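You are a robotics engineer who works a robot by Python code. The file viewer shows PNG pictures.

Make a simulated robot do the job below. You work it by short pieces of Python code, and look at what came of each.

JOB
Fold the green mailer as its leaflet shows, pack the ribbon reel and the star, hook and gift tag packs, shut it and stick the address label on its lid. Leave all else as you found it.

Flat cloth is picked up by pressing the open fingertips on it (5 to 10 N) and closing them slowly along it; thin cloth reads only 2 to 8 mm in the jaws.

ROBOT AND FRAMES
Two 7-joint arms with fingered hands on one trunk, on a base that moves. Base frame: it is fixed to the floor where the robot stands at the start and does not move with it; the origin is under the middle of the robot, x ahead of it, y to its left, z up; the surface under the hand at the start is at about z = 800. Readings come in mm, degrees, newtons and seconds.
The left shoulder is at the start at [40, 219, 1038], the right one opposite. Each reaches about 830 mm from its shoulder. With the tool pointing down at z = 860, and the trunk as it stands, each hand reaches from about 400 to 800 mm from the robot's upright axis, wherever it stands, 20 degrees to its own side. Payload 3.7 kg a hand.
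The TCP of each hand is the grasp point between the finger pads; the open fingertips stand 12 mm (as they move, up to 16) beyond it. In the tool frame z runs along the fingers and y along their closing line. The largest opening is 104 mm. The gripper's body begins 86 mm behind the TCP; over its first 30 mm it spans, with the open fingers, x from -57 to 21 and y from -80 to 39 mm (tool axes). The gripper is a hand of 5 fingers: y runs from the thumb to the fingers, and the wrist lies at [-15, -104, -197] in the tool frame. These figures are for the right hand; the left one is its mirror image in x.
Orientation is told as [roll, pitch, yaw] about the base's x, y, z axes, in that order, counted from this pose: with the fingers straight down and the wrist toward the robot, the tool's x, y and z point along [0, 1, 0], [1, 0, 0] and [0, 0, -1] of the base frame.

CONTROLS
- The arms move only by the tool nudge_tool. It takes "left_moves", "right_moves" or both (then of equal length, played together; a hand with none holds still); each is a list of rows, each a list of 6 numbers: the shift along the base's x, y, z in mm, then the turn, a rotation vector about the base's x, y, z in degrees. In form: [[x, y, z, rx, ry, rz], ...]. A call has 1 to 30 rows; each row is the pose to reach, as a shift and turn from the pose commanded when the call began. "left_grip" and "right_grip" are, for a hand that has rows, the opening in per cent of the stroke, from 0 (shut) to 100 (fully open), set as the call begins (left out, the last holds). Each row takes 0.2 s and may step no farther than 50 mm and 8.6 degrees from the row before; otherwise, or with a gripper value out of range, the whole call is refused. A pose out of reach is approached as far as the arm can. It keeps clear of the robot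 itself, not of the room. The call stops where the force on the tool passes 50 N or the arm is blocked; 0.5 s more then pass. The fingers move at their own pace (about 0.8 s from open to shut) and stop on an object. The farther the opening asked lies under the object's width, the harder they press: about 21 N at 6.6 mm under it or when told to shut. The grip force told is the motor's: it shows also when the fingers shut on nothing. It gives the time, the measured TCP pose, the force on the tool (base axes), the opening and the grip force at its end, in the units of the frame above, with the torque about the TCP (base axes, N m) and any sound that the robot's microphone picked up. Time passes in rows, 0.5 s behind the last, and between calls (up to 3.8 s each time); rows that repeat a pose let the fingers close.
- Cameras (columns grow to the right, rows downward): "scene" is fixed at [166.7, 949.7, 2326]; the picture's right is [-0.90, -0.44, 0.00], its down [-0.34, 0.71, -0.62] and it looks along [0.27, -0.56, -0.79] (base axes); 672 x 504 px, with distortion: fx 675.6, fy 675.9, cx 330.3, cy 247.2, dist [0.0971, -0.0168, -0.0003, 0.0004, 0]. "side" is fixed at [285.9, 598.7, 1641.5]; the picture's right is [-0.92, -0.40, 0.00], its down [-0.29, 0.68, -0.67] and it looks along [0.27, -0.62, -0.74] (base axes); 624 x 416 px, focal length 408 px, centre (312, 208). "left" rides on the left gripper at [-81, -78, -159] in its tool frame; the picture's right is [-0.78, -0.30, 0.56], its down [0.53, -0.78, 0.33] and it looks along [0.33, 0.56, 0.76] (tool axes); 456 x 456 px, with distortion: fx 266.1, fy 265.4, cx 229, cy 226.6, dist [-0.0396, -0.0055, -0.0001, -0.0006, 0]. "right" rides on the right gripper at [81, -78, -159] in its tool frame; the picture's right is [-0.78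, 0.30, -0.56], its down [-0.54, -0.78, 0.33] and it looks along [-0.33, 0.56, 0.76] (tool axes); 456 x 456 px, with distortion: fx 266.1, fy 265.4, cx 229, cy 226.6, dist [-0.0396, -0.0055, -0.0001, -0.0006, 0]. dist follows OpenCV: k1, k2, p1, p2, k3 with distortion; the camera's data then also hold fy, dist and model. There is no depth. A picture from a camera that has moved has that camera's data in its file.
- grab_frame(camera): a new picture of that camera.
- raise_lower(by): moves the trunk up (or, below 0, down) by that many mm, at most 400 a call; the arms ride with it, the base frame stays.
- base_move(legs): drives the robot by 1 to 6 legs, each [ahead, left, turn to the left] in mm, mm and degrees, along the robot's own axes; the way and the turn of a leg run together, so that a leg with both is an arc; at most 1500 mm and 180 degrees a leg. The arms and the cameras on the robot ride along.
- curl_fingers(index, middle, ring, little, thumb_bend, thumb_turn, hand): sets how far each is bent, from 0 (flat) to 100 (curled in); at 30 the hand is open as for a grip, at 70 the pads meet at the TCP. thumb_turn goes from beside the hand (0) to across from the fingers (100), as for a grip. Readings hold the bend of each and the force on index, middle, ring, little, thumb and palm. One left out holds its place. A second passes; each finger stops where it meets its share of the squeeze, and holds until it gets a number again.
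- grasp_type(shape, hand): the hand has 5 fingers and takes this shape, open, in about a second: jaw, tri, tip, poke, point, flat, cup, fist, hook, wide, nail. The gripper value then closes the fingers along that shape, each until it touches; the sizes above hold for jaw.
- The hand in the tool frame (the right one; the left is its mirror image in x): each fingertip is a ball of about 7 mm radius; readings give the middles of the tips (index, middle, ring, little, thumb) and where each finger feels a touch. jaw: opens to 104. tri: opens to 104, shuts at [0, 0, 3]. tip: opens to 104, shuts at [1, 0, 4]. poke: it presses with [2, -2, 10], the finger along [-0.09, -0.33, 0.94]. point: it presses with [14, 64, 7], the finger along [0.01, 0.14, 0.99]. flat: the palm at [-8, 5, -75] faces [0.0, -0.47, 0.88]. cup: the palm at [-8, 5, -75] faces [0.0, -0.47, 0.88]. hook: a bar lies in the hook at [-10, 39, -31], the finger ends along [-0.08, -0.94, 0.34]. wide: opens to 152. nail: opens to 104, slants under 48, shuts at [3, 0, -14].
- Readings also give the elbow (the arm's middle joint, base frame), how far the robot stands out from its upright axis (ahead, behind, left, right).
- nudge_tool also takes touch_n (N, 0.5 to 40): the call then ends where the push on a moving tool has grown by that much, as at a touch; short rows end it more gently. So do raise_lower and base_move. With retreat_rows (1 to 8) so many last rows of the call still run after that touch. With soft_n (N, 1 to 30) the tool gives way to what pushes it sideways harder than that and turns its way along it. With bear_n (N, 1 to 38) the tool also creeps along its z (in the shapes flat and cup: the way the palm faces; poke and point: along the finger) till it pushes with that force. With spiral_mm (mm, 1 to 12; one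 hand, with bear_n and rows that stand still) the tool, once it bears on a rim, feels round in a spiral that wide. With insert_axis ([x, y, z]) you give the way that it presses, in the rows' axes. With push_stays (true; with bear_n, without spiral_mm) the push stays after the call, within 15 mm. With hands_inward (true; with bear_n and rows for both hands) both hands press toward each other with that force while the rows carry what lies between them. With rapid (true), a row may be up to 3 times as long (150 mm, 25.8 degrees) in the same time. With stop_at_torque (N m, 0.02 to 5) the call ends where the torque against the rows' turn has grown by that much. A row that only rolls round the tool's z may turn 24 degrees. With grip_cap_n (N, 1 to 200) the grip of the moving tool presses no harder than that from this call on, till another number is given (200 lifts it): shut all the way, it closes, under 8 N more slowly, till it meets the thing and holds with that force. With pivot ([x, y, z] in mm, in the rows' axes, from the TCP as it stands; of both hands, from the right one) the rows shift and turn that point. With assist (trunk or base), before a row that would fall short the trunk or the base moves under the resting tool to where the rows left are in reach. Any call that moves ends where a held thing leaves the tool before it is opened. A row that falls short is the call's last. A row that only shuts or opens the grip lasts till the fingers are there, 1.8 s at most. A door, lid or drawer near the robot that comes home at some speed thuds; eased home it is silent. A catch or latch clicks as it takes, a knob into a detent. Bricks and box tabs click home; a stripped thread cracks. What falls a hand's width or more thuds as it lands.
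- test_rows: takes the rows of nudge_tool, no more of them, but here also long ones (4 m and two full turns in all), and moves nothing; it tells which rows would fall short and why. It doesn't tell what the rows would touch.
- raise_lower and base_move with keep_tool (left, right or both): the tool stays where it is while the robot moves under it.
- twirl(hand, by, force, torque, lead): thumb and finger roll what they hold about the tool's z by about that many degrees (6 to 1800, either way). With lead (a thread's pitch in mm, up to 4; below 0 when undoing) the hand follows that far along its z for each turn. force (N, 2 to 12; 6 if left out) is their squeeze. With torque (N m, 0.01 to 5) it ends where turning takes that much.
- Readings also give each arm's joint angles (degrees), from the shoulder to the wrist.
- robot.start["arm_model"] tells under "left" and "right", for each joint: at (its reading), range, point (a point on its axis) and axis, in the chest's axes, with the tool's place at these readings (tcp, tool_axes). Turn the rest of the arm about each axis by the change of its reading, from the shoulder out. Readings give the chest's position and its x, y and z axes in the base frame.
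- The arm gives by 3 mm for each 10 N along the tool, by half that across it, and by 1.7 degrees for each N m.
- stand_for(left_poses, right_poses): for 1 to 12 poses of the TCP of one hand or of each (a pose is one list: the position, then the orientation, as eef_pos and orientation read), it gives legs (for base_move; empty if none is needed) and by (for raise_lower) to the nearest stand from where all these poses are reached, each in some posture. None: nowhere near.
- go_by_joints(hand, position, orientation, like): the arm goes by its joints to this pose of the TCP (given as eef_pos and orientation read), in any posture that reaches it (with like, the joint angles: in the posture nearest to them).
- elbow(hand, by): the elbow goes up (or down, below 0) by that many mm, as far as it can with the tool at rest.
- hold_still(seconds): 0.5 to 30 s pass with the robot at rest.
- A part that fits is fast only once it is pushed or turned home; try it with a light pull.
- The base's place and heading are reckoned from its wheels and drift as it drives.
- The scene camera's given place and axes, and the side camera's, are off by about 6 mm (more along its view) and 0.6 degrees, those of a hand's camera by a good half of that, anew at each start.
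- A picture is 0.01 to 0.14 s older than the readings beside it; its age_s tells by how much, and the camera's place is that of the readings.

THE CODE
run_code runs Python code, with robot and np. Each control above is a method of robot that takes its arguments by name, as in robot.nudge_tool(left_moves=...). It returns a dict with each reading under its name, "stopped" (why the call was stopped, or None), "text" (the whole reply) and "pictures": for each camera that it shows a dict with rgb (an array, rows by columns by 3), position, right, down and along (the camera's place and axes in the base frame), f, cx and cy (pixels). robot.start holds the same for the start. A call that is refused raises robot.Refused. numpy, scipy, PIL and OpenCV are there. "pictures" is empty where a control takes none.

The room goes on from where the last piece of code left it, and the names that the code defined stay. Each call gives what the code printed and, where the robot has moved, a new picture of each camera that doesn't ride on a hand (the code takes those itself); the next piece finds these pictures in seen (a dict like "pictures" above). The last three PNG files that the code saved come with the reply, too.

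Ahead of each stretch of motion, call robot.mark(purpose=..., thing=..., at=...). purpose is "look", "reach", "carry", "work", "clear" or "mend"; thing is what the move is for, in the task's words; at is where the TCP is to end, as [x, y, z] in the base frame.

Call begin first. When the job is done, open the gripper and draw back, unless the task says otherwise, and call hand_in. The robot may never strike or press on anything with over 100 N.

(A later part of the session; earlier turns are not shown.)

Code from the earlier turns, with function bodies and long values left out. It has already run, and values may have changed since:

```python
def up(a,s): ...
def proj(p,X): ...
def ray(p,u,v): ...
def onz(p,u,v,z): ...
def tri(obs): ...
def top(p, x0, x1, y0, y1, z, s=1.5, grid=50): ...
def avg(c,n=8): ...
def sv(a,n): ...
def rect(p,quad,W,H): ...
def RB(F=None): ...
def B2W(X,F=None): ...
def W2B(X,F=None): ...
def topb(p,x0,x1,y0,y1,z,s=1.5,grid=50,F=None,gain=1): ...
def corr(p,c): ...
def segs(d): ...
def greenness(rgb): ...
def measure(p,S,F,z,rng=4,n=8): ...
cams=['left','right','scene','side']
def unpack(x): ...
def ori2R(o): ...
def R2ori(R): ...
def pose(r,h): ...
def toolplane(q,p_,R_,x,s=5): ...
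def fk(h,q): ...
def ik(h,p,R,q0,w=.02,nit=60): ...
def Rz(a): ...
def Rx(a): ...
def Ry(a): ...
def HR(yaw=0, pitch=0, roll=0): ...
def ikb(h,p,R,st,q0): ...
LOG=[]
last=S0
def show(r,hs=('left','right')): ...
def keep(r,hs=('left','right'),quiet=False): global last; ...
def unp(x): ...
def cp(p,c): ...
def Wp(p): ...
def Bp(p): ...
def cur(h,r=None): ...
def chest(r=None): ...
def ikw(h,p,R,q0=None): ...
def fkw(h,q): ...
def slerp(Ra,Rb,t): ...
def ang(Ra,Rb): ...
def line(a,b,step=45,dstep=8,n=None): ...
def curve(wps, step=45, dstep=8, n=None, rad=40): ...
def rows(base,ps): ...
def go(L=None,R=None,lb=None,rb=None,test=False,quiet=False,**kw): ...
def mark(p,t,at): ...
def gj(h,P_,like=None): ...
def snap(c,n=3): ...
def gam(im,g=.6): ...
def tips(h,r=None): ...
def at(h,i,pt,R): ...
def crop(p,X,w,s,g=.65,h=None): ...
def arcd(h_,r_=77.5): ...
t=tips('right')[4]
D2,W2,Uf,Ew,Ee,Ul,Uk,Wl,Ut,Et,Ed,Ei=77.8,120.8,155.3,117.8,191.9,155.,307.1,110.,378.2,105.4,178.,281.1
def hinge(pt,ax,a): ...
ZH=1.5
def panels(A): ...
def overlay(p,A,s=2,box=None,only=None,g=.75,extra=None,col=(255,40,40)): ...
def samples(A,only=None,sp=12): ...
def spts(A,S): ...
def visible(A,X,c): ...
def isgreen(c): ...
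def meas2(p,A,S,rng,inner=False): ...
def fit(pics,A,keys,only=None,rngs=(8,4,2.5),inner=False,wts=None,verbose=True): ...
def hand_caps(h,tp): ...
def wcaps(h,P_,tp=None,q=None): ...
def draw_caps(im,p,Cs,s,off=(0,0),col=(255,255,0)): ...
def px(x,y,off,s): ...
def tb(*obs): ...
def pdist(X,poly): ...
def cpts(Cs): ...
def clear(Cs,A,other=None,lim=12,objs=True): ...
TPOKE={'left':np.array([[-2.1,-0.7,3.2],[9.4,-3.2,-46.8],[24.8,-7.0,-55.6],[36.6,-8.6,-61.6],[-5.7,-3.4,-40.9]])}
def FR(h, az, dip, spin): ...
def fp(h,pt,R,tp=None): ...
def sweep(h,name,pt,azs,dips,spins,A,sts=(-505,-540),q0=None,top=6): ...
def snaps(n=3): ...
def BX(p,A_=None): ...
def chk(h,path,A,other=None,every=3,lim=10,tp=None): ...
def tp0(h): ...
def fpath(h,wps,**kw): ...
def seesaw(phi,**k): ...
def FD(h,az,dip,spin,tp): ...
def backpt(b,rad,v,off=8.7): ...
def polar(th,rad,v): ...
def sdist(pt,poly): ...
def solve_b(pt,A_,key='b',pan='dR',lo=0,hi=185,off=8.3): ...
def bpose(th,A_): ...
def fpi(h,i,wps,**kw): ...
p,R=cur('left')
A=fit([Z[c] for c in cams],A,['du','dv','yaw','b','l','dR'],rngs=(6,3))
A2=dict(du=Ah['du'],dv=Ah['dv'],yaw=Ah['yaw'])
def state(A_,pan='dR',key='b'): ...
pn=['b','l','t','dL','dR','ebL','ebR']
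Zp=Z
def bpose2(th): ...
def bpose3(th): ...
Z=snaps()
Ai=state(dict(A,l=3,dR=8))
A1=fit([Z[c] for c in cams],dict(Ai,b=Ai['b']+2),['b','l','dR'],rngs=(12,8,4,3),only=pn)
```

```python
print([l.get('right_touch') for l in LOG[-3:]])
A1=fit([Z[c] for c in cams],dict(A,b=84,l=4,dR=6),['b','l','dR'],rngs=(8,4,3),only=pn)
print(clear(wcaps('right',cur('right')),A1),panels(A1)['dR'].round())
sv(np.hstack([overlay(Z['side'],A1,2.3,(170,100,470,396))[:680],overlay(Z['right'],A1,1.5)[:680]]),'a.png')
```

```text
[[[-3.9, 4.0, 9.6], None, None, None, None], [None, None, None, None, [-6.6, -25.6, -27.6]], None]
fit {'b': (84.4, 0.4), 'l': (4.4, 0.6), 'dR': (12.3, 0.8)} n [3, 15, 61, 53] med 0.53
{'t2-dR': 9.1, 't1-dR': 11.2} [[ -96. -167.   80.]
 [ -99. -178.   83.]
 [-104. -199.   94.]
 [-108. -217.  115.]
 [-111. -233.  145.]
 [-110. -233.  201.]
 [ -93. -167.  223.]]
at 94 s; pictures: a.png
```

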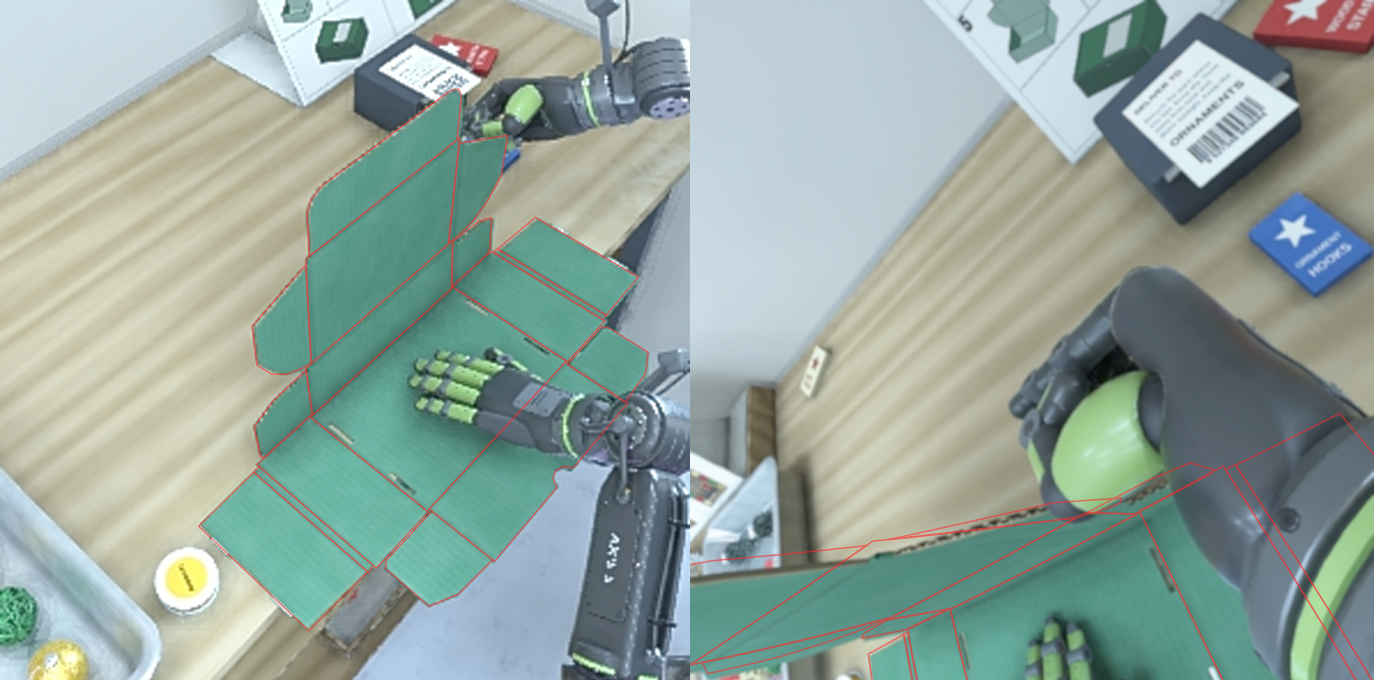

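```python
A=dict(du=-180.5,dv=-55.5,yaw=-1.2,b=85,l=5,dR=10)
pL,RL_=cur('left');pR,RR_=cur('right')
Lp=curve([(pL,RL_),(pL+[-5,5,60],HR(-3,12)),(np.array([-215,15,75.]),HR(-50,15))],step=40,rad=30)
Rp=curve([(pR,RR_),(pR+[-5,-65,0],RR_),(np.array([-220,-270,140.]),HR(0,15,25)),(np.array([-325,-150,85.]),HR(-18,15))],step=45,rad=45)
n=len(Rp);Lp=curve([(pL,RL_),(pL+[-5,5,60],HR(-3,12)),(np.array([-215,15,75.]),HR(-50,15))],n=n,rad=30)
print(n,go(Lp,Rp,test=True)[:100]);chk('left',Lp,A,Rp,every=2,lim=15);chk('right',Rp,A,Lp,every=2,lim=15)
TNAIL={'right':np.array([[1.4,23.5,-13.6],[-9.1,-4.1,-47.0],[-24.5,-7.1,-55.0],[-36.2,-9.2,-60.4],[1.8,-25.5,-14.1]])};TNAIL['left']=TNAIL['right']*[-1,1,1]
for yw,pt,ro,u_ in((-80,19,0,5),(-90,19,0,5),(-90,22,0,10),(-85,22,0,12)):
    P_=fp('left',BX([u_,35,8]),HR(yw,pt,ro));q,e,m,pts=ikw('left',*P_)
    print(yw,pt,u_,round(m),q.round(),clear(wcaps('left',P_,tp=TPOKE['left'],q=q),dict(A,f=135),lim=14))
```

```text
14 right hand would fall short: row 12, 13, 14 (row 12: joint 4 at its end (1 is at the shoulder); shor
l 0 [-250.  -70.  -11.] e0 m21 [21, 1, -48, 116, -19, -94, 43] {}
l 2 [-249.  -60.   25.] e0 m17 [26, 5, -47, 121, -10, -98, 39] {}
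l 4 [-244.  -47.   38.] e0 m20 [47, 24, -64, 124, 14, -91, 59] {}
l 6 [-237.  -33.   47.] e0 m19 [62, 35, -76, 125, 25, -77, 64] {}
l 8 [-231.  -19.   55.] e0 m20 [61, 40, -72, 124, 32, -67, 54] {}
l 10 [-225.   -6.   63.] e0 m22 [60, 44, -68, 122, 42, -59, 40] {}
l 12 [-218.    8.   71.] e0 m25 [59, 47, -64, 119, 54, -53, 24] {}
l 13 [-215.   15.   75.] e0 m27 [59, 48, -62, 117, 61, -51, 15] {}
r 0 [ -59. -263.  168.] e0 m50 [62, 54, -55, 94, 67, -43, 106] {}
r 2 [ -96. -282.  162.] e0 m43 [52, 58, -43, 101, 67, -47, 90] {}
r 4 [-132. -279.  156.] e0 m35 [49, 61, -41, 109, 64, -49, 81] {}
r 6 [-167. -275.  149.] e0 m27 [47, 66, -41, 117, 61, -50, 73] {}
r 8 [-206. -267.  141.] e0 m18 [48, 70, -44, 126, 54, -52, 70] {}
r 10 [-256. -229.  121.] e0 m3 [59, 63, -60, 141, 36, -77, 84] {}
r 12 [-302. -176.   97.] e8 m1 [96, 37, -104, 143, 38, -103, 121] {}
r 13 [-325. -150.   85.] e0 m3 [109, 16, -116, 141, 54, -104, 143] {}
-80 19 5 53 [ 49.  30. -48.  84.  93. -61. -50.] {'t1-f': -2.0, 'i3-base': -1.7, 'i3-table': 1.0, 't2-f': 6.4, 'i1-f': 13.8}
-90 19 5 45 [ 52.  26. -47.  75.  99. -70. -62.] {'i3-base': -1.7, 'i3-table': 1.0, 't1-f': 6.6, 'wrist-dL': 11.7, 'i1-f': 12.6}
-90 22 10 44 [ 51.  25. -44.  72. 100. -71. -65.] {'i3-base': -1.7, 'i3-table': 1.0, 'wrist-dL': 10.0, 't1-f': 11.0, 'palm-l': 12.5, 't2-base': 13.8}
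-85 22 12 49 [ 49.  27. -44.  77.  98. -66. -60.] {'i3-base': -1.7, 'i3-table': 1.0, 't1-f': 8.1, 'palm-l': 11.9, 't2-base': 13.8}
at 94 s; pictures: scene, side
```

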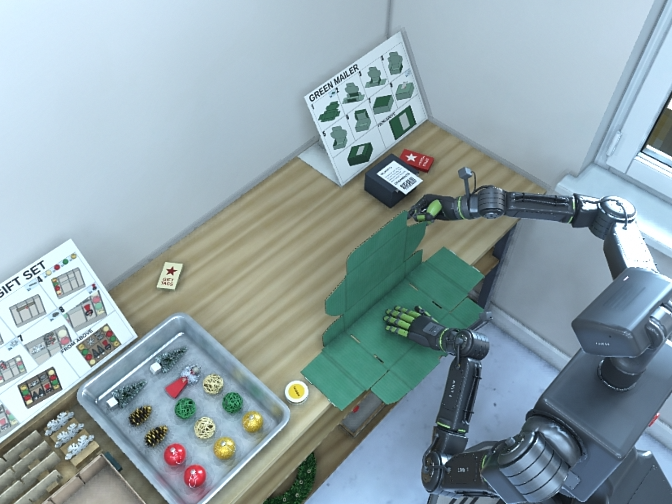

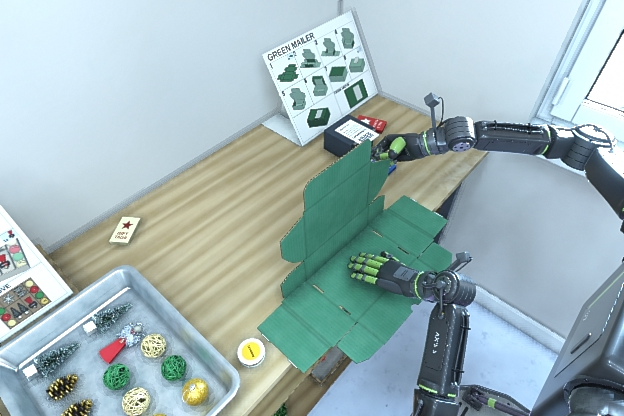

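```python
Rp=curve([(pR,RR_),(pR+[-5,-65,0],RR_),(np.array([-190,-265,125.]),HR(-10,10,25)),(np.array([-275,-165,75.]),HR(-25,12))],step=45,rad=45)
n=len(Rp);Lp=curve([(pL,RL_),(pL+[-5,5,60],HR(-3,12)),(np.array([-200,30,70.]),HR(-75,18))],n=n,rad=30)
print(n,max(ang(a[1],b[1]) for a,b in zip(Lp,Lp[1:])));T=go(Lp,Rp,test=True);print(T[:100]);chk('right',Rp,A,Lp,every=3,lim=25);chk('left',Lp,A,Rp,every=3,lim=25)
print(clear(wcaps('left',Lp[-1],tp=TPOKE['left']),A,lim=30))
if T.startswith('every'):
    mark('reach','green mailer front wall',Rp[-1][0])
    r=go(Lp,Rp)
    keep(robot.grasp_type(shape='poke',hand='left'),quiet=True)
    keep(robot.grasp_type(shape='nail',hand='right'))
    Z=snaps()
    A=fit([Z[c] for c in cams],A,['du','dv','yaw','b','l'],rngs=(8,4,3))
    sv(np.hstack([overlay(Z[c],A,1.6) for c in('left','right')]),'a.png')
```

```text
13 6.1431982167050405
every row is in reach
left fingertips at the last pose, as now bent (base frame): [[394.0, 37.0, 910
r 0 [ -59. -262.  168.] e0 m50 [61, 54, -55, 94, 67, -43, 106] {}
r 3 [-108. -278.  153.] e0 m40 [52, 57, -43, 104, 62, -53, 88] {}
r 6 [-156. -270.  136.] e0 m28 [53, 62, -47, 116, 54, -58, 80] {}
r 9 [-215. -236.  110.] e0 m13 [67, 58, -67, 131, 37, -79, 89] {}
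r 12 [-275. -165.   75.] e0 m13 [104, 23, -113, 130, 52, -102, 133] {}
l 0 [-251.  -69.    1.] e0 m19 [22, 1, -47, 117, -18, -96, 41] {}
l 3 [-241.  -44.   37.] e0 m20 [50, 28, -65, 124, 18, -84, 58] {}
l 6 [-227.  -20.   48.] e0 m22 [56, 42, -67, 122, 38, -59, 41] {}
l 9 [-214.    5.   59.] e0 m32 [55, 47, -61, 112, 69, -47, 2] {}
l 12 [-200.   30.   70.] e0 m46 [50, 42, -45, 98, 94, -62, -37] {}
{}
t 97.9 stopped: None
 l: p [-204.2   31.4   61.2] ypr [-74.8  15.4   0.2] F [-0.9 -0.6  0.4] T [ 0.03 -0.    0.01] flat w 0.0 ff [0.0, 0.0, 0.0, 0.1, 0.0, 0.1] q [41, 32, -30, 100, 82, -75, -36]
 r: p [-275.6 -163.3   77.2] ypr [-25.   12.2  -0.3] F [-0.5 -0.1 -0.4] T [-0.02 -0.02  0.  ] poke w 0.0 ff [0.0, 0.0, 0.1, 0.0, 0.0, 0.1] q [86, 27, -97, 131, 42, -115, 121]
  | left joints allow a turn about the tool's z of: [150.0, -110.0]
  | right joints allow a turn about the tool's z of: [50.0, -290.0]
t 99.7 stopped: None
 l: p [-204.3   31.3   61.1] ypr [-74.8  15.4   0.1] F [-0.1  0.4 -0.2] T [-0.03  0.04  0.03] poke w 0.0 ff [0.0, 0.0, 0.0, 0.0, 0.0, 0.0] q [41, 32, -30, 100, 82, -75, -36]
 r: p [-275.6 -163.3   77.1] ypr [-25.   12.2  -0.2] F [-0.6  0.1 -0.7] T [-0.03  0.01 -0.01] nail w 97.7 ff [0.0, 0.0, 0.0, 0.0, 0.1, 0.1] q [86, 27, -97, 131, 42, -115, 121]
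fit {'du': (-184.5, 0.2), 'dv': (-54.0, 0.2), 'yaw': (-1.7, 0.1), 'b': (60.7, 0.9), 'l': (41.6, 1.3)} n [44, 25, 80, 101] med 0.34
at 100 s; pictures: scene, side, a.png
```

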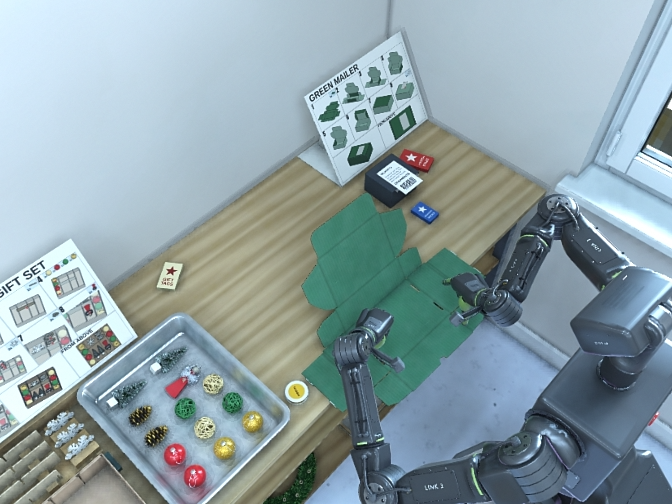

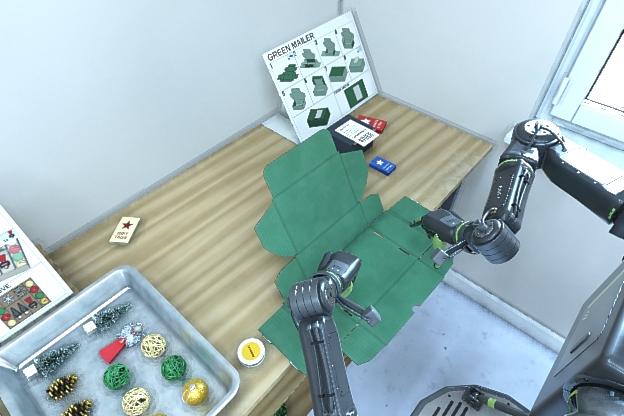

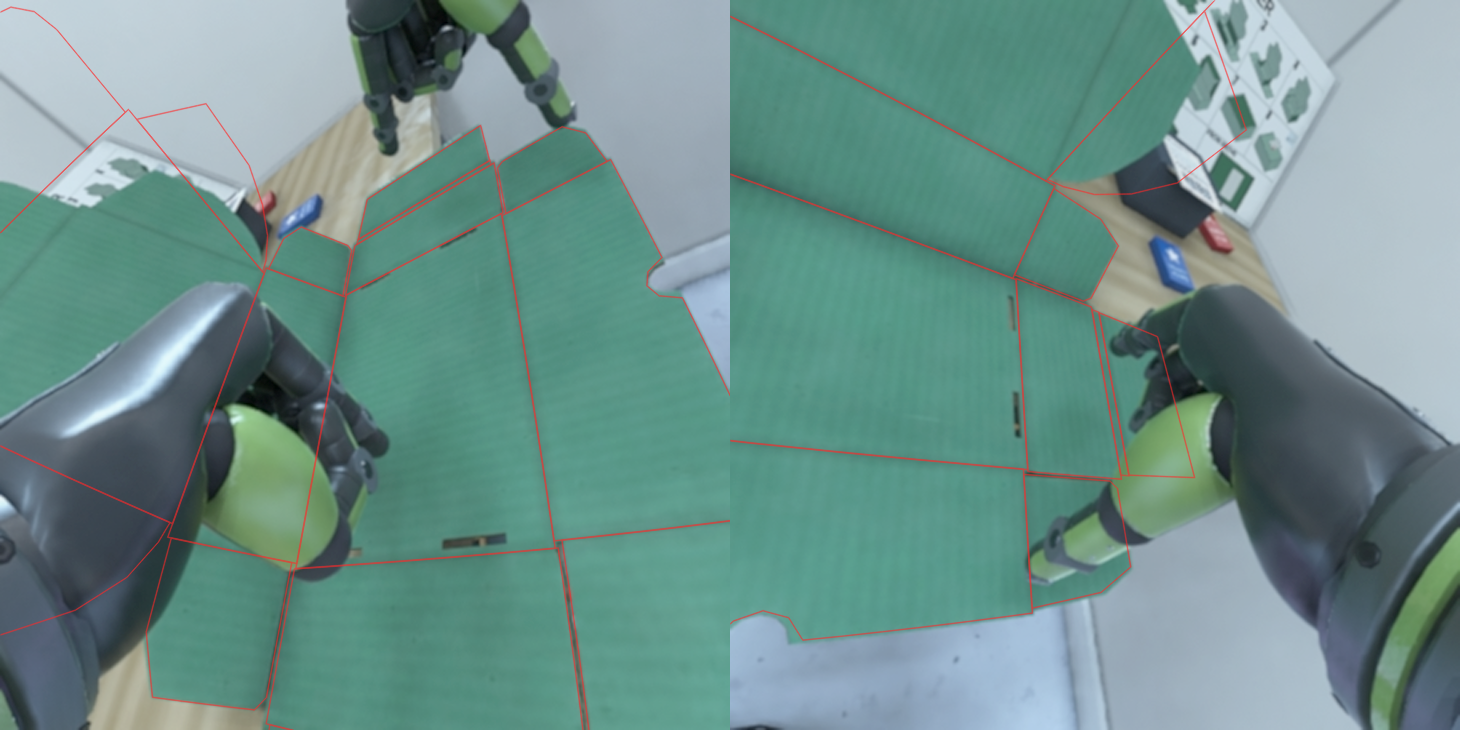

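```python
A=fit([Z[c] for c in cams],dict(A,b=60,l=4,dR=8),['du','dv','yaw','b','l','dR'],rngs=(8,4,3))
Ah=fit([Z['left'],Z['right']],A,['du','dv','yaw'])
A.update({k:(A[k]+Ah[k])/2 for k in('du','dv','yaw')})
RL=HR(-88,21)
Lp=fpath('left',[(BX([12,35,30]),RL),(BX([12,35,15]),RL)],n=8,rad=10)
def thumb(pt,R,h='right',tp=None): return fp(h,pt,R,TNAIL[h][4] if tp is None else tp)
RT=HR(-25,22)
Rp=curve([cur('right'),thumb(BX([-172,-45,45]),HR(-25,18)),thumb(BX([-174,-42,-9]),RT)],n=8,rad=30)
print(go(Lp,Rp,test=True)[:300]);chk('right',Rp,A,Lp,every=2,lim=14,tp=TNAIL['right']);chk('left',Lp,A,Rp,every=7)
Lh=wcaps('left',fp('left',BX([12,35,8]),RL))
def fpose(f,rad=68):
    a=np.radians(f);off=8.7
    pt=np.array([-D2-rad*np.cos(a)-off*np.sin(a),-42,ZH+rad*np.sin(a)-off*np.cos(a)])
    return thumb(BX(pt),HR(np.interp(f,[0,60,135],[-25,-10,0]),np.interp(f,[0,30,90,135],[22,18,8,5])))
q=last['right_joint angles']
for f in(0,15,30,60,90,115,135):
    P_=fpose(f);q,e,m,pts=ikw('right',*P_,q);print(f,round(e),round(m),clear(wcaps('right',P_,tp=TNAIL['right'],q=q),dict(A,f=f),Lh,lim=10))
```

```text
fit {'du': (-184.5, 0.2), 'dv': (-54.1, 0.2), 'yaw': (-1.8, 0.1), 'b': (58.3, 0.6), 'l': (4.0, 0.8), 'dR': (9.7, 0.9)} n [52, 25, 97, 117] med 0.24
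fit {'du': (-186.2, 0.4), 'dv': (-55.6, 0.8), 'yaw': (-1.3, 0.2)} n [52, 28] med 0.35
every row is in reach
left fingertips at the last pose, as now bent (base frame): [[425.0, 65.0, 815.0], [441.0, 83.0, 860.0], [458.0, 83.0, 867.0], [472.0, 83.0, 873.0], [426.0, 83.0, 854.0]]
right fingertips at the last pose, as now bent (base frame): [[282.0, -4.0, 806.0], [221.0, 40.0, 829.0], [
r 0 [-287. -153.   70.] e0 m11 [104, 19, -115, 131, 52, -104, 138] {}
r 2 [-309. -132.   55.] e0 m8 [103, 10, -118, 131, 54, -107, 148] {}
r 4 [-329. -113.   36.] e0 m4 [100, 2, -121, 130, 55, -111, 156] {}
r 6 [-334. -107.    4.] e0 m1 [94, -3, -125, 127, 50, -114, 159] {'t3-f': 11.0}
r 7 [-335. -106.  -13.] e1 m1 [92, -5, -128, 124, 49, -114, 161] {'i3-f': -0.8, 'm2-f': 5.0, 'm3-f': 6.0, 'i2-f': 8.8, 't3-f': 13.0, 'm1-f': 13.2, 'r2-f': 13.2}
l 0 [-199.   24.   57.] e0 m48 [48, 37, -42, 96, 90, -66, -38] {}
l 7 [-170.  -19.   18.] e0 m45 [50, 25, -43, 76, 97, -70, -61] {'i3-base': 5.3, 'i3-table': 8.0}
0 2 1 {'t3-f': 0.3, 'i3-f': 1.0, 't2-f': 3.0, 'm2-f': 5.8, 'm3-f': 6.8}
15 1 1 {'t3-f': 0.3, 't2-f': 6.1, 'm2-f': 8.3, 'm3-f': 9.3}
30 0 3 {'t3-f': 0.3, 'r2-f': 8.8, 't2-f': 9.3, 'r3-f': 9.8, 'm2-f': 10.0}
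60 0 13 {'t3-f': 0.3, 'r2-f': 7.3, 'r3-f': 8.3}
90 0 22 {'t3-f': 0.3, 'm2-f': 8.1, 'r2-f': 8.1, 'm3-f': 9.1, 'r3-f': 9.1}
115 0 27 {'t3-f': 0.3, 'm2-f': 8.9, 'm3-f': 9.9}
135 0 30 {'t3-f': 0.3}
at 100 s; pictures: scene, side
```

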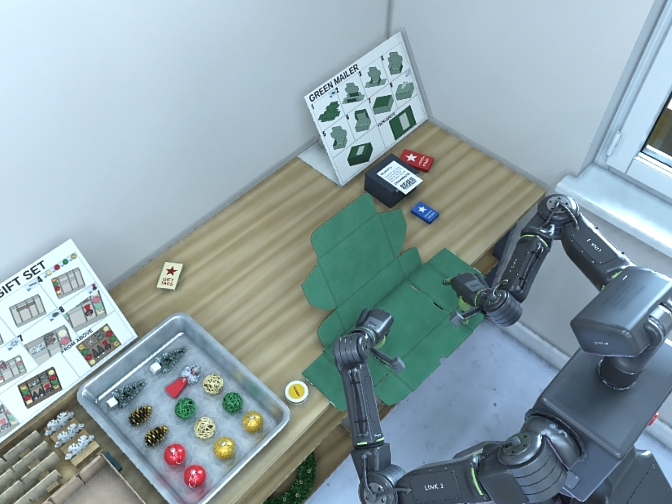

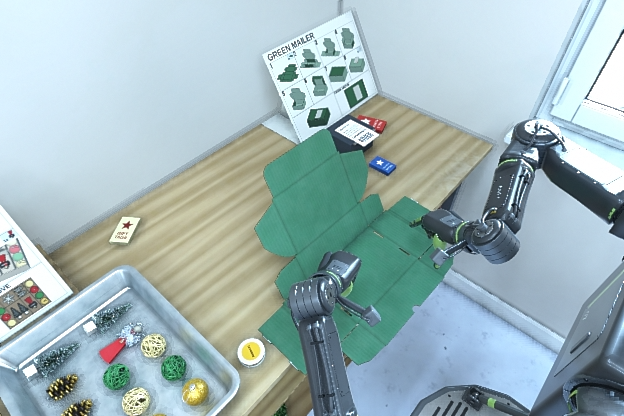

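```python
best=[]
for yw in(-20,-12,-5,3):
    for pt in(22,27,32):
        P_=thumb(BX([-174,-42,-10]),HR(yw,pt));q,e,m,pts=ikw('right',*P_);best.append((round(m),yw,pt,q.round().astype(int).tolist(),pts[5].round().tolist()))
for b in sorted(best,reverse=True)[:5]: print(b)
RT=HR(-14,26)
Rp=curve([cur('right'),thumb(BX([-172,-45,45]),HR(-18,20)),thumb(BX([-175,-42,-10]),RT)],n=8,rad=30)
T=go(Lp,Rp,test=True);print(T[:200])
if T.startswith('every'):
    r=go(Lp,Rp,right_grip=36,quiet=True)
    p,R=cur('left')
    mark('work','green mailer: hold the base down',p+[0,0,-7])
    r=go(L=[(p+[0,0,-4],R)]+[(p+[0,0,-7],R)]*5,bear_n=20,push_stays=True)
    print(tips('left')[0],tips('right')[[0,4]],r['right_fingertips'])
    Z=snaps()
    Ah=fit([Z['right']],A,['du','dv','yaw']);fit([Z[c] for c in cams],A,['du','dv','yaw','b','l'],rngs=(6,3))
    sv(np.hstack([overlay(Z[c],A,1.6) for c in('left','right')]),'a.png')
    print(clear(wcaps('right',cur('right')),A,lim=15))
```

```text
(16, -12, 32, [-8, 5, -55, 128, -63, -80, 53], [-524.0, -75.0, 103.0])
(15, -12, 27, [-4, 5, -55, 129, -56, -86, 51], [-514.0, -77.0, 117.0])
(13, -5, 32, [-5, 11, -56, 131, -55, -79, 53], [-525.0, -95.0, 103.0])
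(12, -5, 27, [-1, 10, -56, 132, -49, -84, 50], [-515.0, -96.0, 117.0])
(12, -5, 22, [8, 13, -60, 132, -40, -95, 53], [-503.0, -97.0, 130.0])
every row is in reach
left fingertips at the last pose, as now bent (base frame): [[425.0, 65.0, 815.0], [441.0, 83.0, 860.0], [458.0, 83.0, 867.0], [472.0, 83.0, 873.0], [426.0, 83.0, 854.0]]
right f
t 104.2 stopped: None
 l: p [-169.   -18.2   12.3] ypr [-88.3  22.    0.3] F [-4.   1.7 19.3] T [-0.11  0.11 -0.06] poke w 0.0 ff [19.5, 0.0, 0.0, 0.0, 0.0, 0.0] q [46, 21, -33, 75, 90, -76, -62]
 r: p [-336.  -102.4  -12.2] ypr [-14.   25.8  -0. ] F [-0.2  0.9 -0.1] T [-0.04 -0.    0.  ] nail w 37.5 ff [0.1, 0.0, 0.0, 0.0, 0.0, 0.0] q [92, -4, -132, 129, 37, -115, 157]
  | left joints allow a turn about the tool's z of: [110.0, -140.0]
[-170.84001587  -20.41894977   10.14422477] [[-318.29054953 -103.99571609   12.16465945]
 [-365.24647318  -94.36826052  -10.5424613 ]] [[2.7, 26.4, -14.3], [-9.1, -3.9, -47.3], [-25.1, -6.4, -55.5], [-36.7, -8.8, -61.5], [0.7, -26.6, -14.7]]
fit {'du': (-190.8, 5.5), 'dv': (-44.7, 6.0), 'yaw': (-3.9, 1.7)} n [16] med 0.32
fit {'du': (-184.4, 0.2), 'dv': (-54.1, 0.2), 'yaw': (-1.8, 0.1), 'b': (58.6, 0.5), 'l': (3.6, 0.7)} n [53, 15, 95, 111] med 0.25
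{'i3-f': 2.5, 'm2-f': 5.5, 'm3-f': 6.5, 'i2-f': 13.2, 'r2-f': 13.3, 'm1-f': 14.5, 'r1-f': 14.6}
at 104 s; pictures: scene, side, a.png
```

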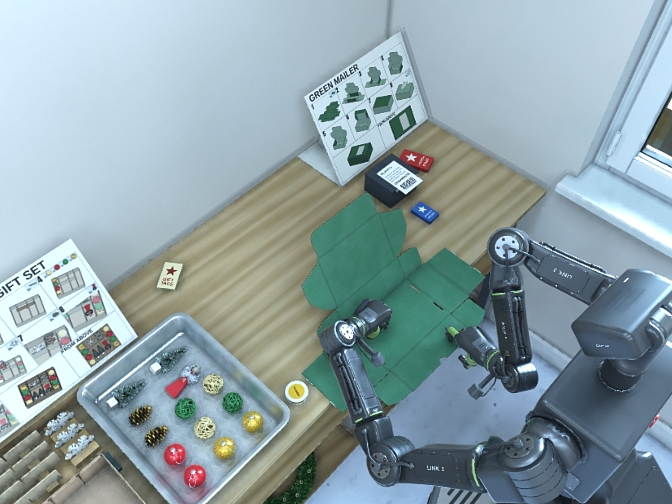

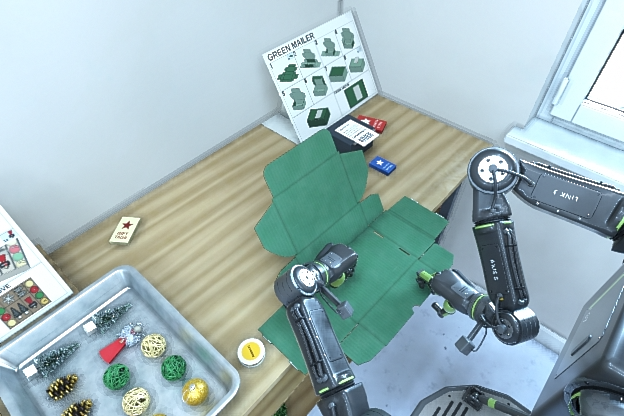

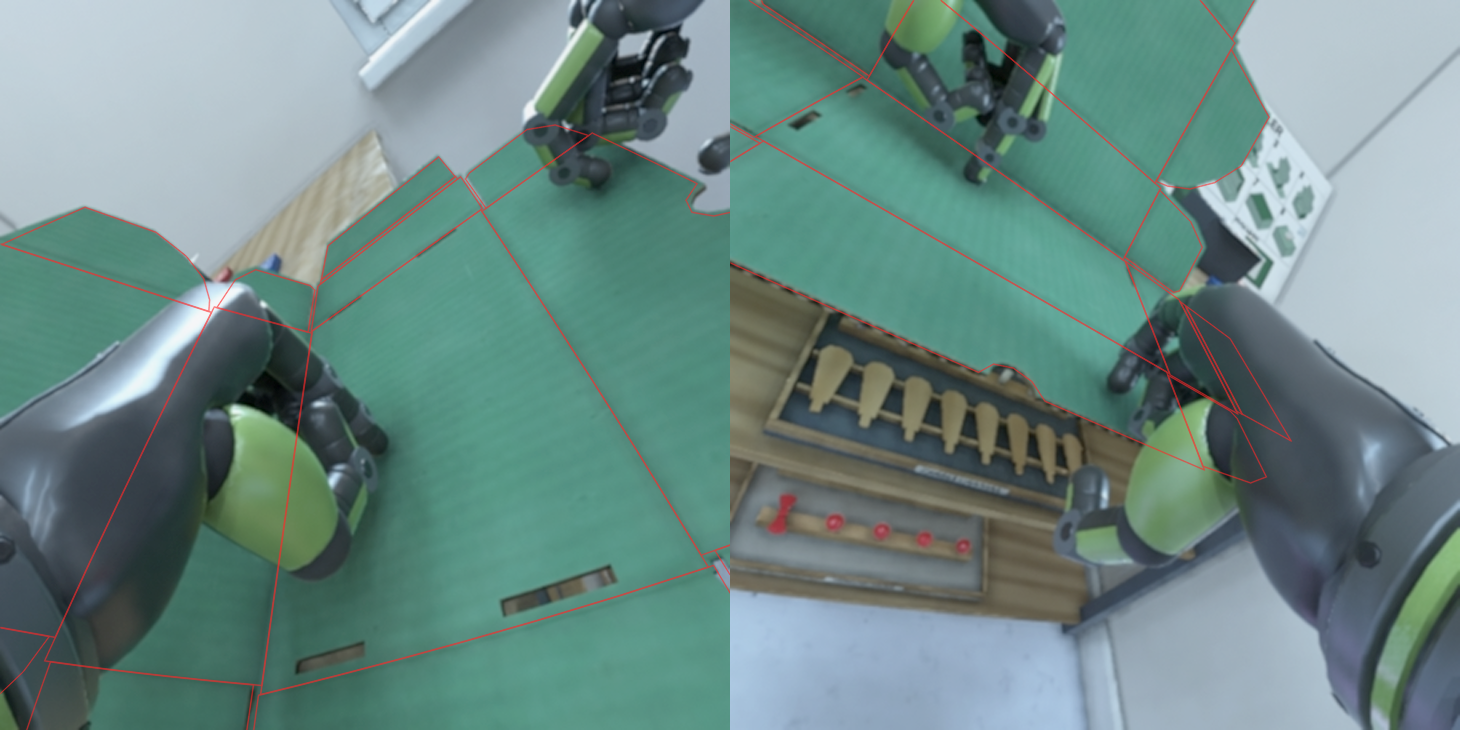

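```python
TNAIL['right']=np.array(last['right_fingertips']);TNAIL['left']=TNAIL['right']*[-1,1,1]
def fpose(f,rad=67):
    a=np.radians(f);off=8.7
    pt=np.array([-D2-rad*np.cos(a)-off*np.sin(a),-42,ZH+rad*np.sin(a)-off*np.cos(a)])
    return thumb(BX(pt),HR(np.interp(f,[0,60,135],[-14,-8,0]),np.interp(f,[0,30,90,135],[26,20,9,5])))
Rp=[thumb(BX([-160,-42,-10]),RT),thumb(BX([-147,-42,-10]),RT)]+[fpose(f) for f in(2,8,16,25,34,44,54,64,74,83,90)]
T=go(R=Rp,test=True);print(T[:100])
mark('work','green mailer front wall',fpose(132)[0])
r=go(R=Rp)
print(tips('right')[4],r['right_fingertips'][4],r.get('right_touch'))
Z=snaps()
A1=fit([Z[c] for c in cams],dict(A,f=88),['du','dv','yaw','f'],rngs=(10,6,3))
sv(np.hstack([overlay(Z[c],A1,1.6) for c in('left','right')]),'a.png')
```

```text
every row is in reach
right fingertips at the last pose, as now bent (base frame): [[356.0, 6.0, 876
t 107.3 stopped: None
 l: p [-166.5  -21.8   12.3] ypr [-88.2  22.    0.6] F [ 4.8 -3.  20.7] T [-0.18  0.12  0.07] poke w 0.0 ff [20.1, 0.1, 0.0, 0.0, 0.0, 0.0] q [46, 20, -33, 75, 90, -76, -62]
 r: p [-244.8  -97.9   59.3] ypr [-4.4  9.2  0.4] F [-3.6 -0.6 -1.5] T [-0.01 -0.06  0.01] nail w 37.5 ff [0.0, 0.0, 0.0, 0.0, 3.6, 0.0] q [106, 20, -116, 123, 47, -81, 118]
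  | right joints allow a turn about the tool's z of: [80.0, -70.0]
[-272.68749232  -94.41324714   70.86449855] [1.5, -25.9, -15.9] [None, None, None, None, [-0.1, -20.0, -9.9]]
fit {'du': (-182.5, 0.2), 'dv': (-55.3, 0.2), 'yaw': (-0.9, 0.1), 'f': (89.2, 0.2)} n [47, 41, 98, 106] med 0.27
at 107 s; pictures: scene, side, a.png
```

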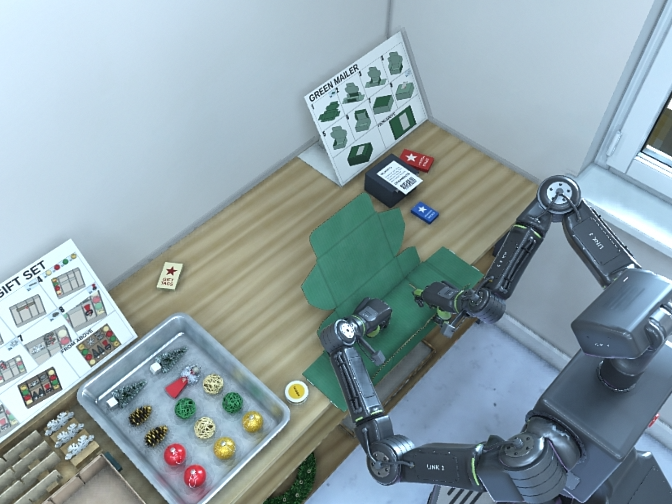

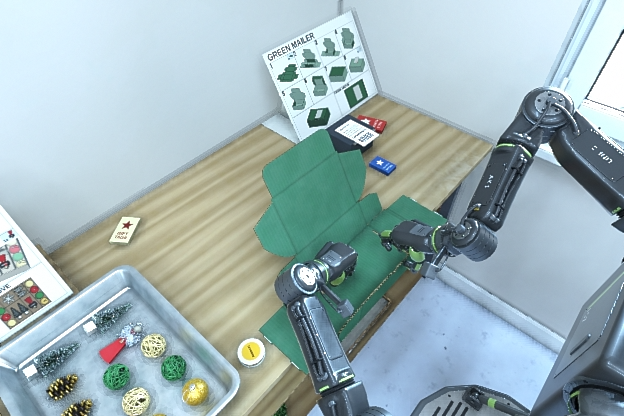

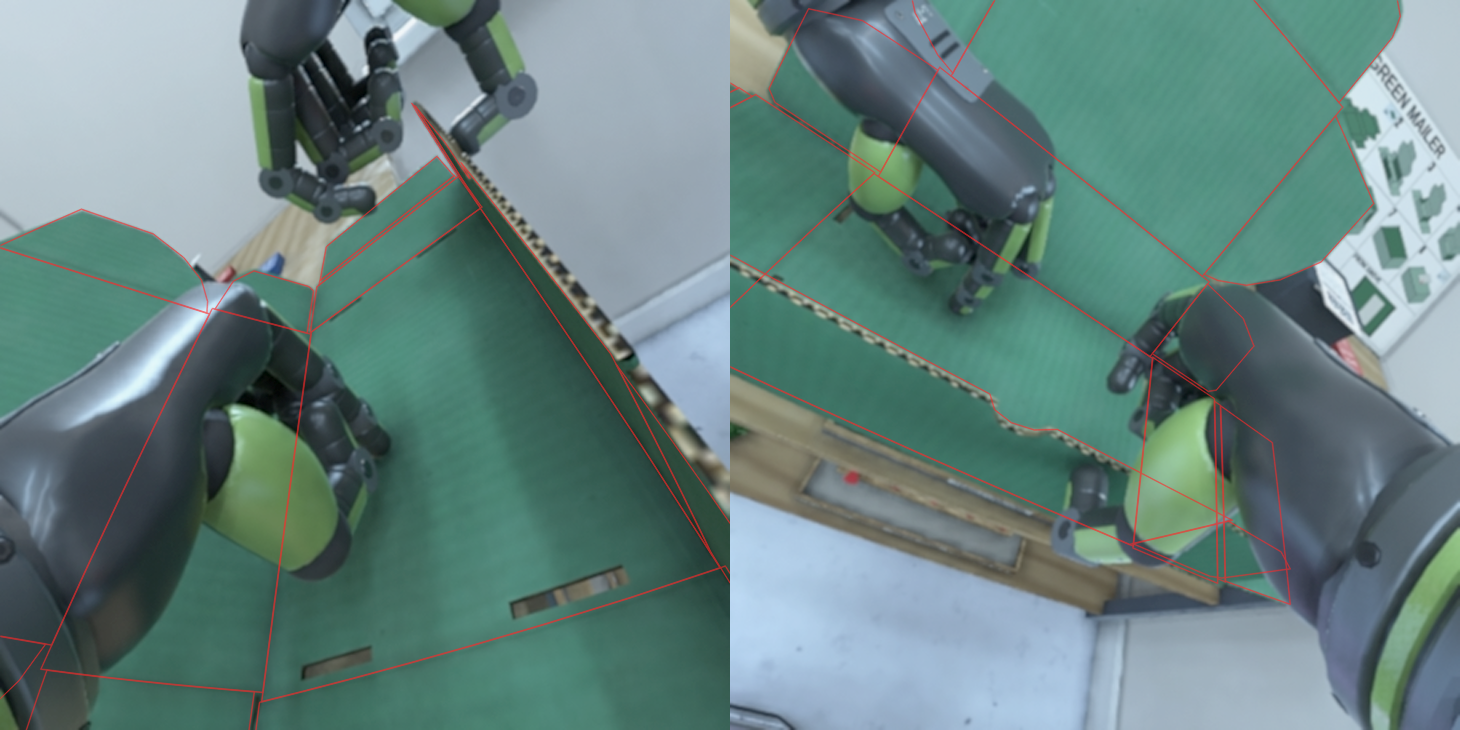

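```python
A.update(du=-183.,dv=-55.5,yaw=-.9)
r=go(R=[fpose(f) for f in(98,106,114,121,127,131)])
print(tips('right')[4])
def mf(h,r=None): return np.round(np.array((r or last)[h+'_mean force'])@RB(),2)
for i in range(3):
    r=keep(robot.hold_still(seconds=2),quiet=True); print(r['t'],mf('right'),r['right_finger forces'],tips('right')[4].round(1))
Z=snaps()
A1=fit([Z[c] for c in cams],dict(A,f=131),['du','dv','yaw','f'],rngs=(6,3))
sv(np.hstack([overlay(Z[c],A1,1.6) for c in('left','right')]),'a.png')
```

```text
t 109.1 stopped: None
 l: p [-166.3  -21.7   12.6] ypr [-88.2  22.    0.6] F [ 6.5 -4.  20.3] T [-0.14  0.09  0.02] poke w 0.0 ff [20.2, 0.1, 0.1, 0.0, 0.0, 0.0] q [46, 20, -33, 74, 90, -76, -62]
 r: p [-195.3  -97.2   47.2] ypr [-0.8  5.1 -0.2] F [-4.7 -1.4 -0.9] T [ 0.   -0.04  0.02] nail w 37.4 ff [0.0, 0.1, 0.0, 0.0, 5.0, 0.0] q [104, 21, -117, 111, 50, -70, 105]
  | right joints allow a turn about the tool's z of: [100.0, -50.0]
[-223.70400503  -94.35751581   59.10774526]
111.1 [-3.29 -0.99  0.47] [0.0, 0.0, 0.1, 0.0, 3.8, 0.0] [-223.1  -95.2   59.7]
113.1 [-0.89 -0.34  2.47] [0.1, 0.1, 0.0, 0.0, 2.2, 0.1] [-223.8  -93.5   57.1]
115.1 [-2.22 -0.31  1.25] [0.0, 0.0, 0.0, 0.0, 2.8, 0.1] [-224.   -92.7   57.2]
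fit {'du': (-177.6, 0.2), 'dv': (-54.0, 0.3), 'yaw': (0.7, 0.1), 'f': (126.3, 0.9)} n [34, 13, 95, 92] med 0.3
at 115 s; pictures: scene, side, a.png
```

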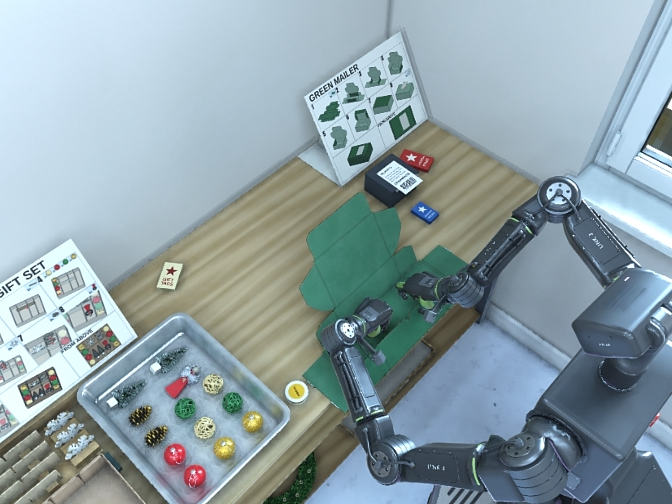

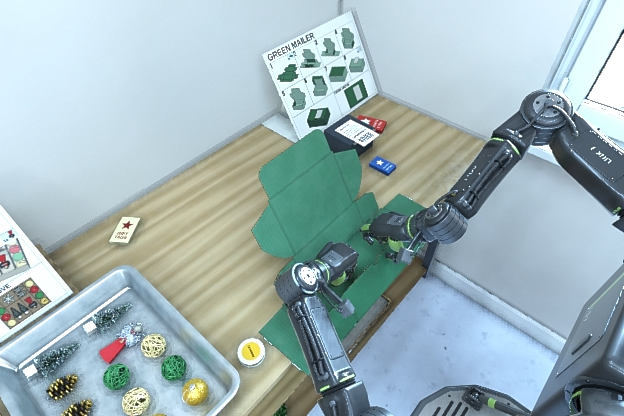

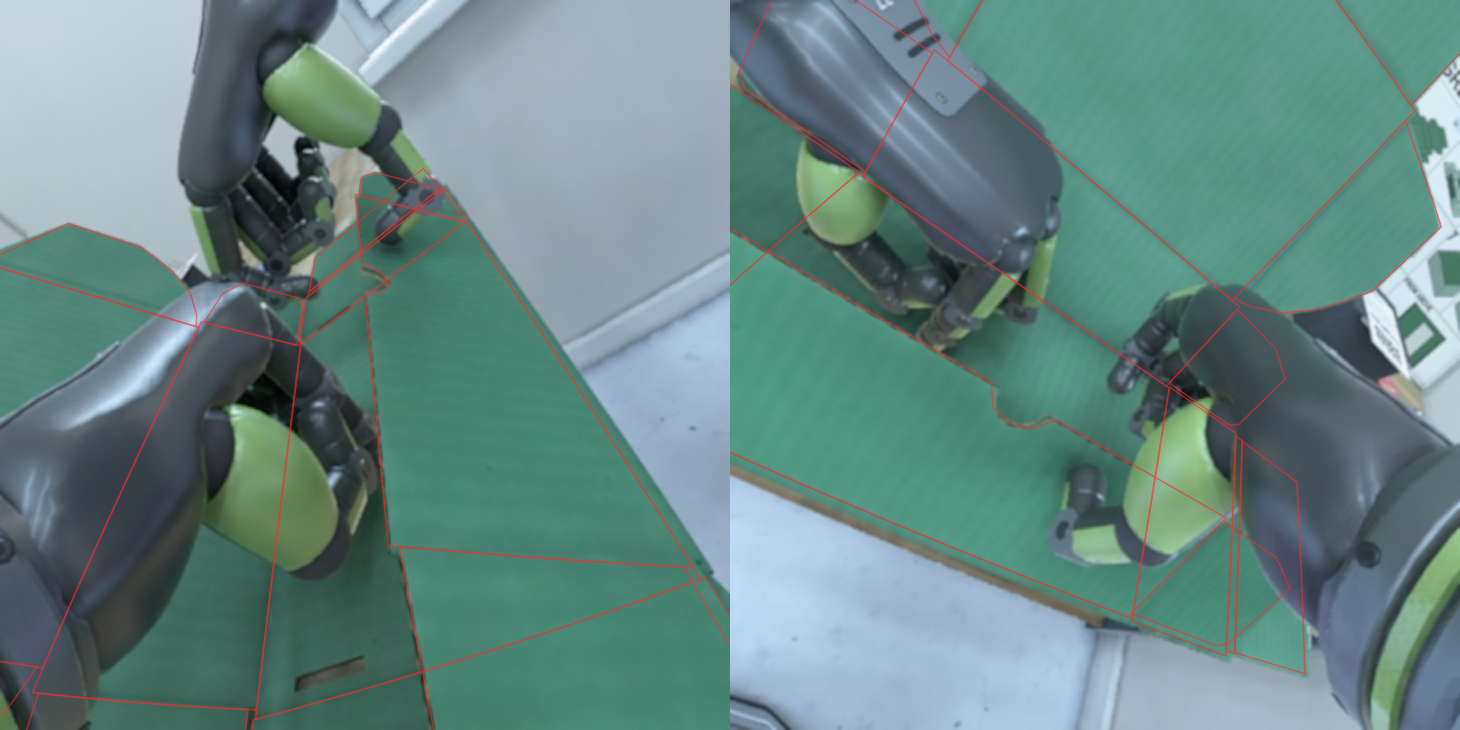

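```python
A.update(du=-178.,dv=-54.5,yaw=.7)
p,R=cur('right')
r=go(R=[(p+[2,0,-4],R),(p+[3.5,0,-8],R),(p+[4.5,0,-11],R)])
nrm=np.array([-.707,0,.707])
print(tips('right')[4])
for i in range(4):
    r=keep(robot.hold_still(seconds=2.5),quiet=True); print(r['t'],mf('right'),round(mf('right')@nrm,2),r['right_finger forces'][4],tips('right')[4].round(1))
Z=snaps()
A1=fit([Z[c] for c in cams],dict(A,f=134),['du','dv','yaw','f'],rngs=(6,3))
```

```text
t 116.2 stopped: None
 l: p [-167.6  -20.2   11.8] ypr [-88.2  21.8   0.3] F [-1.8  0.  19. ] T [-0.01  0.12 -0.02] poke w 0.0 ff [19.6, 0.0, 0.0, 0.0, 0.1, 0.1] q [46, 20, -34, 75, 90, -76, -62]
 r: p [-191.1  -95.5   37.8] ypr [-0.9  5.3 -0.3] F [-3.2  0.8  8.1] T [-0.03  0.12 -0.03] nail w 37.6 ff [0.0, 0.0, 0.0, 0.1, 7.8, 0.1] q [103, 20, -117, 110, 48, -69, 105]
  | right joints allow a turn about the tool's z of: [100.0, -50.0]
[-218.30093243  -92.81603055   51.22793759]
118.7 [-3.13  0.64  7.72] 7.67 7.7 [-219.1  -93.4   49.9]
121.2 [-4.09 -0.71  6.47] 7.47 8.5 [-220.5  -94.8   50. ]
123.7 [-3.87 -0.38  6.23] 7.14 6.9 [-220.2  -94.4   49.6]
126.2 [-3.56 -0.13  6.41] 7.05 7.1 [-220.1  -94.6   49.7]
fit {'du': (-177.6, 0.2), 'dv': (-53.9, 0.3), 'yaw': (0.6, 0.1), 'f': (128.8, 1.4)} n [47, 8, 98, 94] med 0.38
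at 126 s; pictures: scene, side
```

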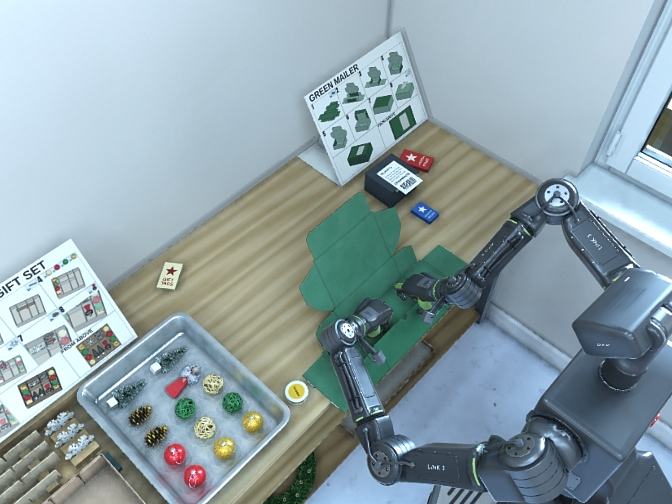

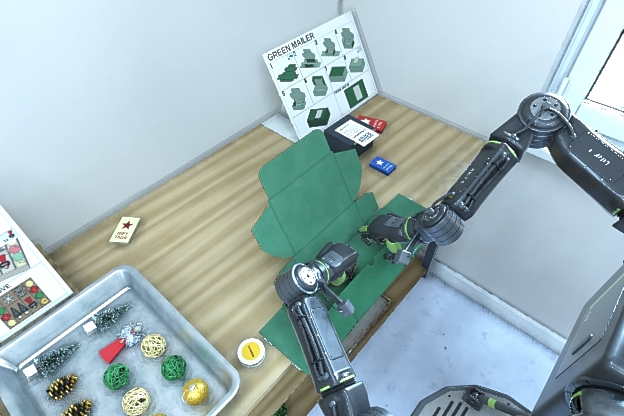

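```python
r=go(R=[fpose(f) for f in(126,116,105,94,84,75,66)])
print(tips('right')[4],r.get('right_touch'))
Z=snaps()
A1=fit([Z[c] for c in cams],dict(A,f=76),['du','dv','yaw','f','b'],rngs=(20,12,6,3))
sv(np.hstack([overlay(Z[c],A1,1.6) for c in('left','right')]),'a.png')
```

```text
t 128.7 stopped: None
 l: p [-169.   -20.4   11.6] ypr [-88.4  21.6   0.2] F [-2.5 -1.6 21.1] T [ 0.06  0.17 -0.01] poke w 0.0 ff [20.5, 0.0, 0.1, 0.0, 0.0, 0.1] q [46, 20, -34, 75, 90, -76, -62]
 r: p [-258.3 -101.6   47.1] ypr [-7.2 13.3 -0.2] F [-1.1 -0.8  0.3] T [-0.06  0.    0.01] nail w 37.7 ff [0.1, 0.0, 0.1, 0.1, 0.1, 0.0] q [103, 17, -119, 126, 41, -89, 126]
  | right joints allow a turn about the tool's z of: [60.0, -80.0]
[-287.52239848  -96.16323487   55.28584172] None
fit {'du': (-178.3, 0.3), 'dv': (-54.3, 0.2), 'yaw': (0.6, 0.1), 'f': (75.9, 0.3), 'b': (57.5, 0.1)} n [44, 37, 116, 103] med 0.26
at 129 s; pictures: scene, side, a.png
```

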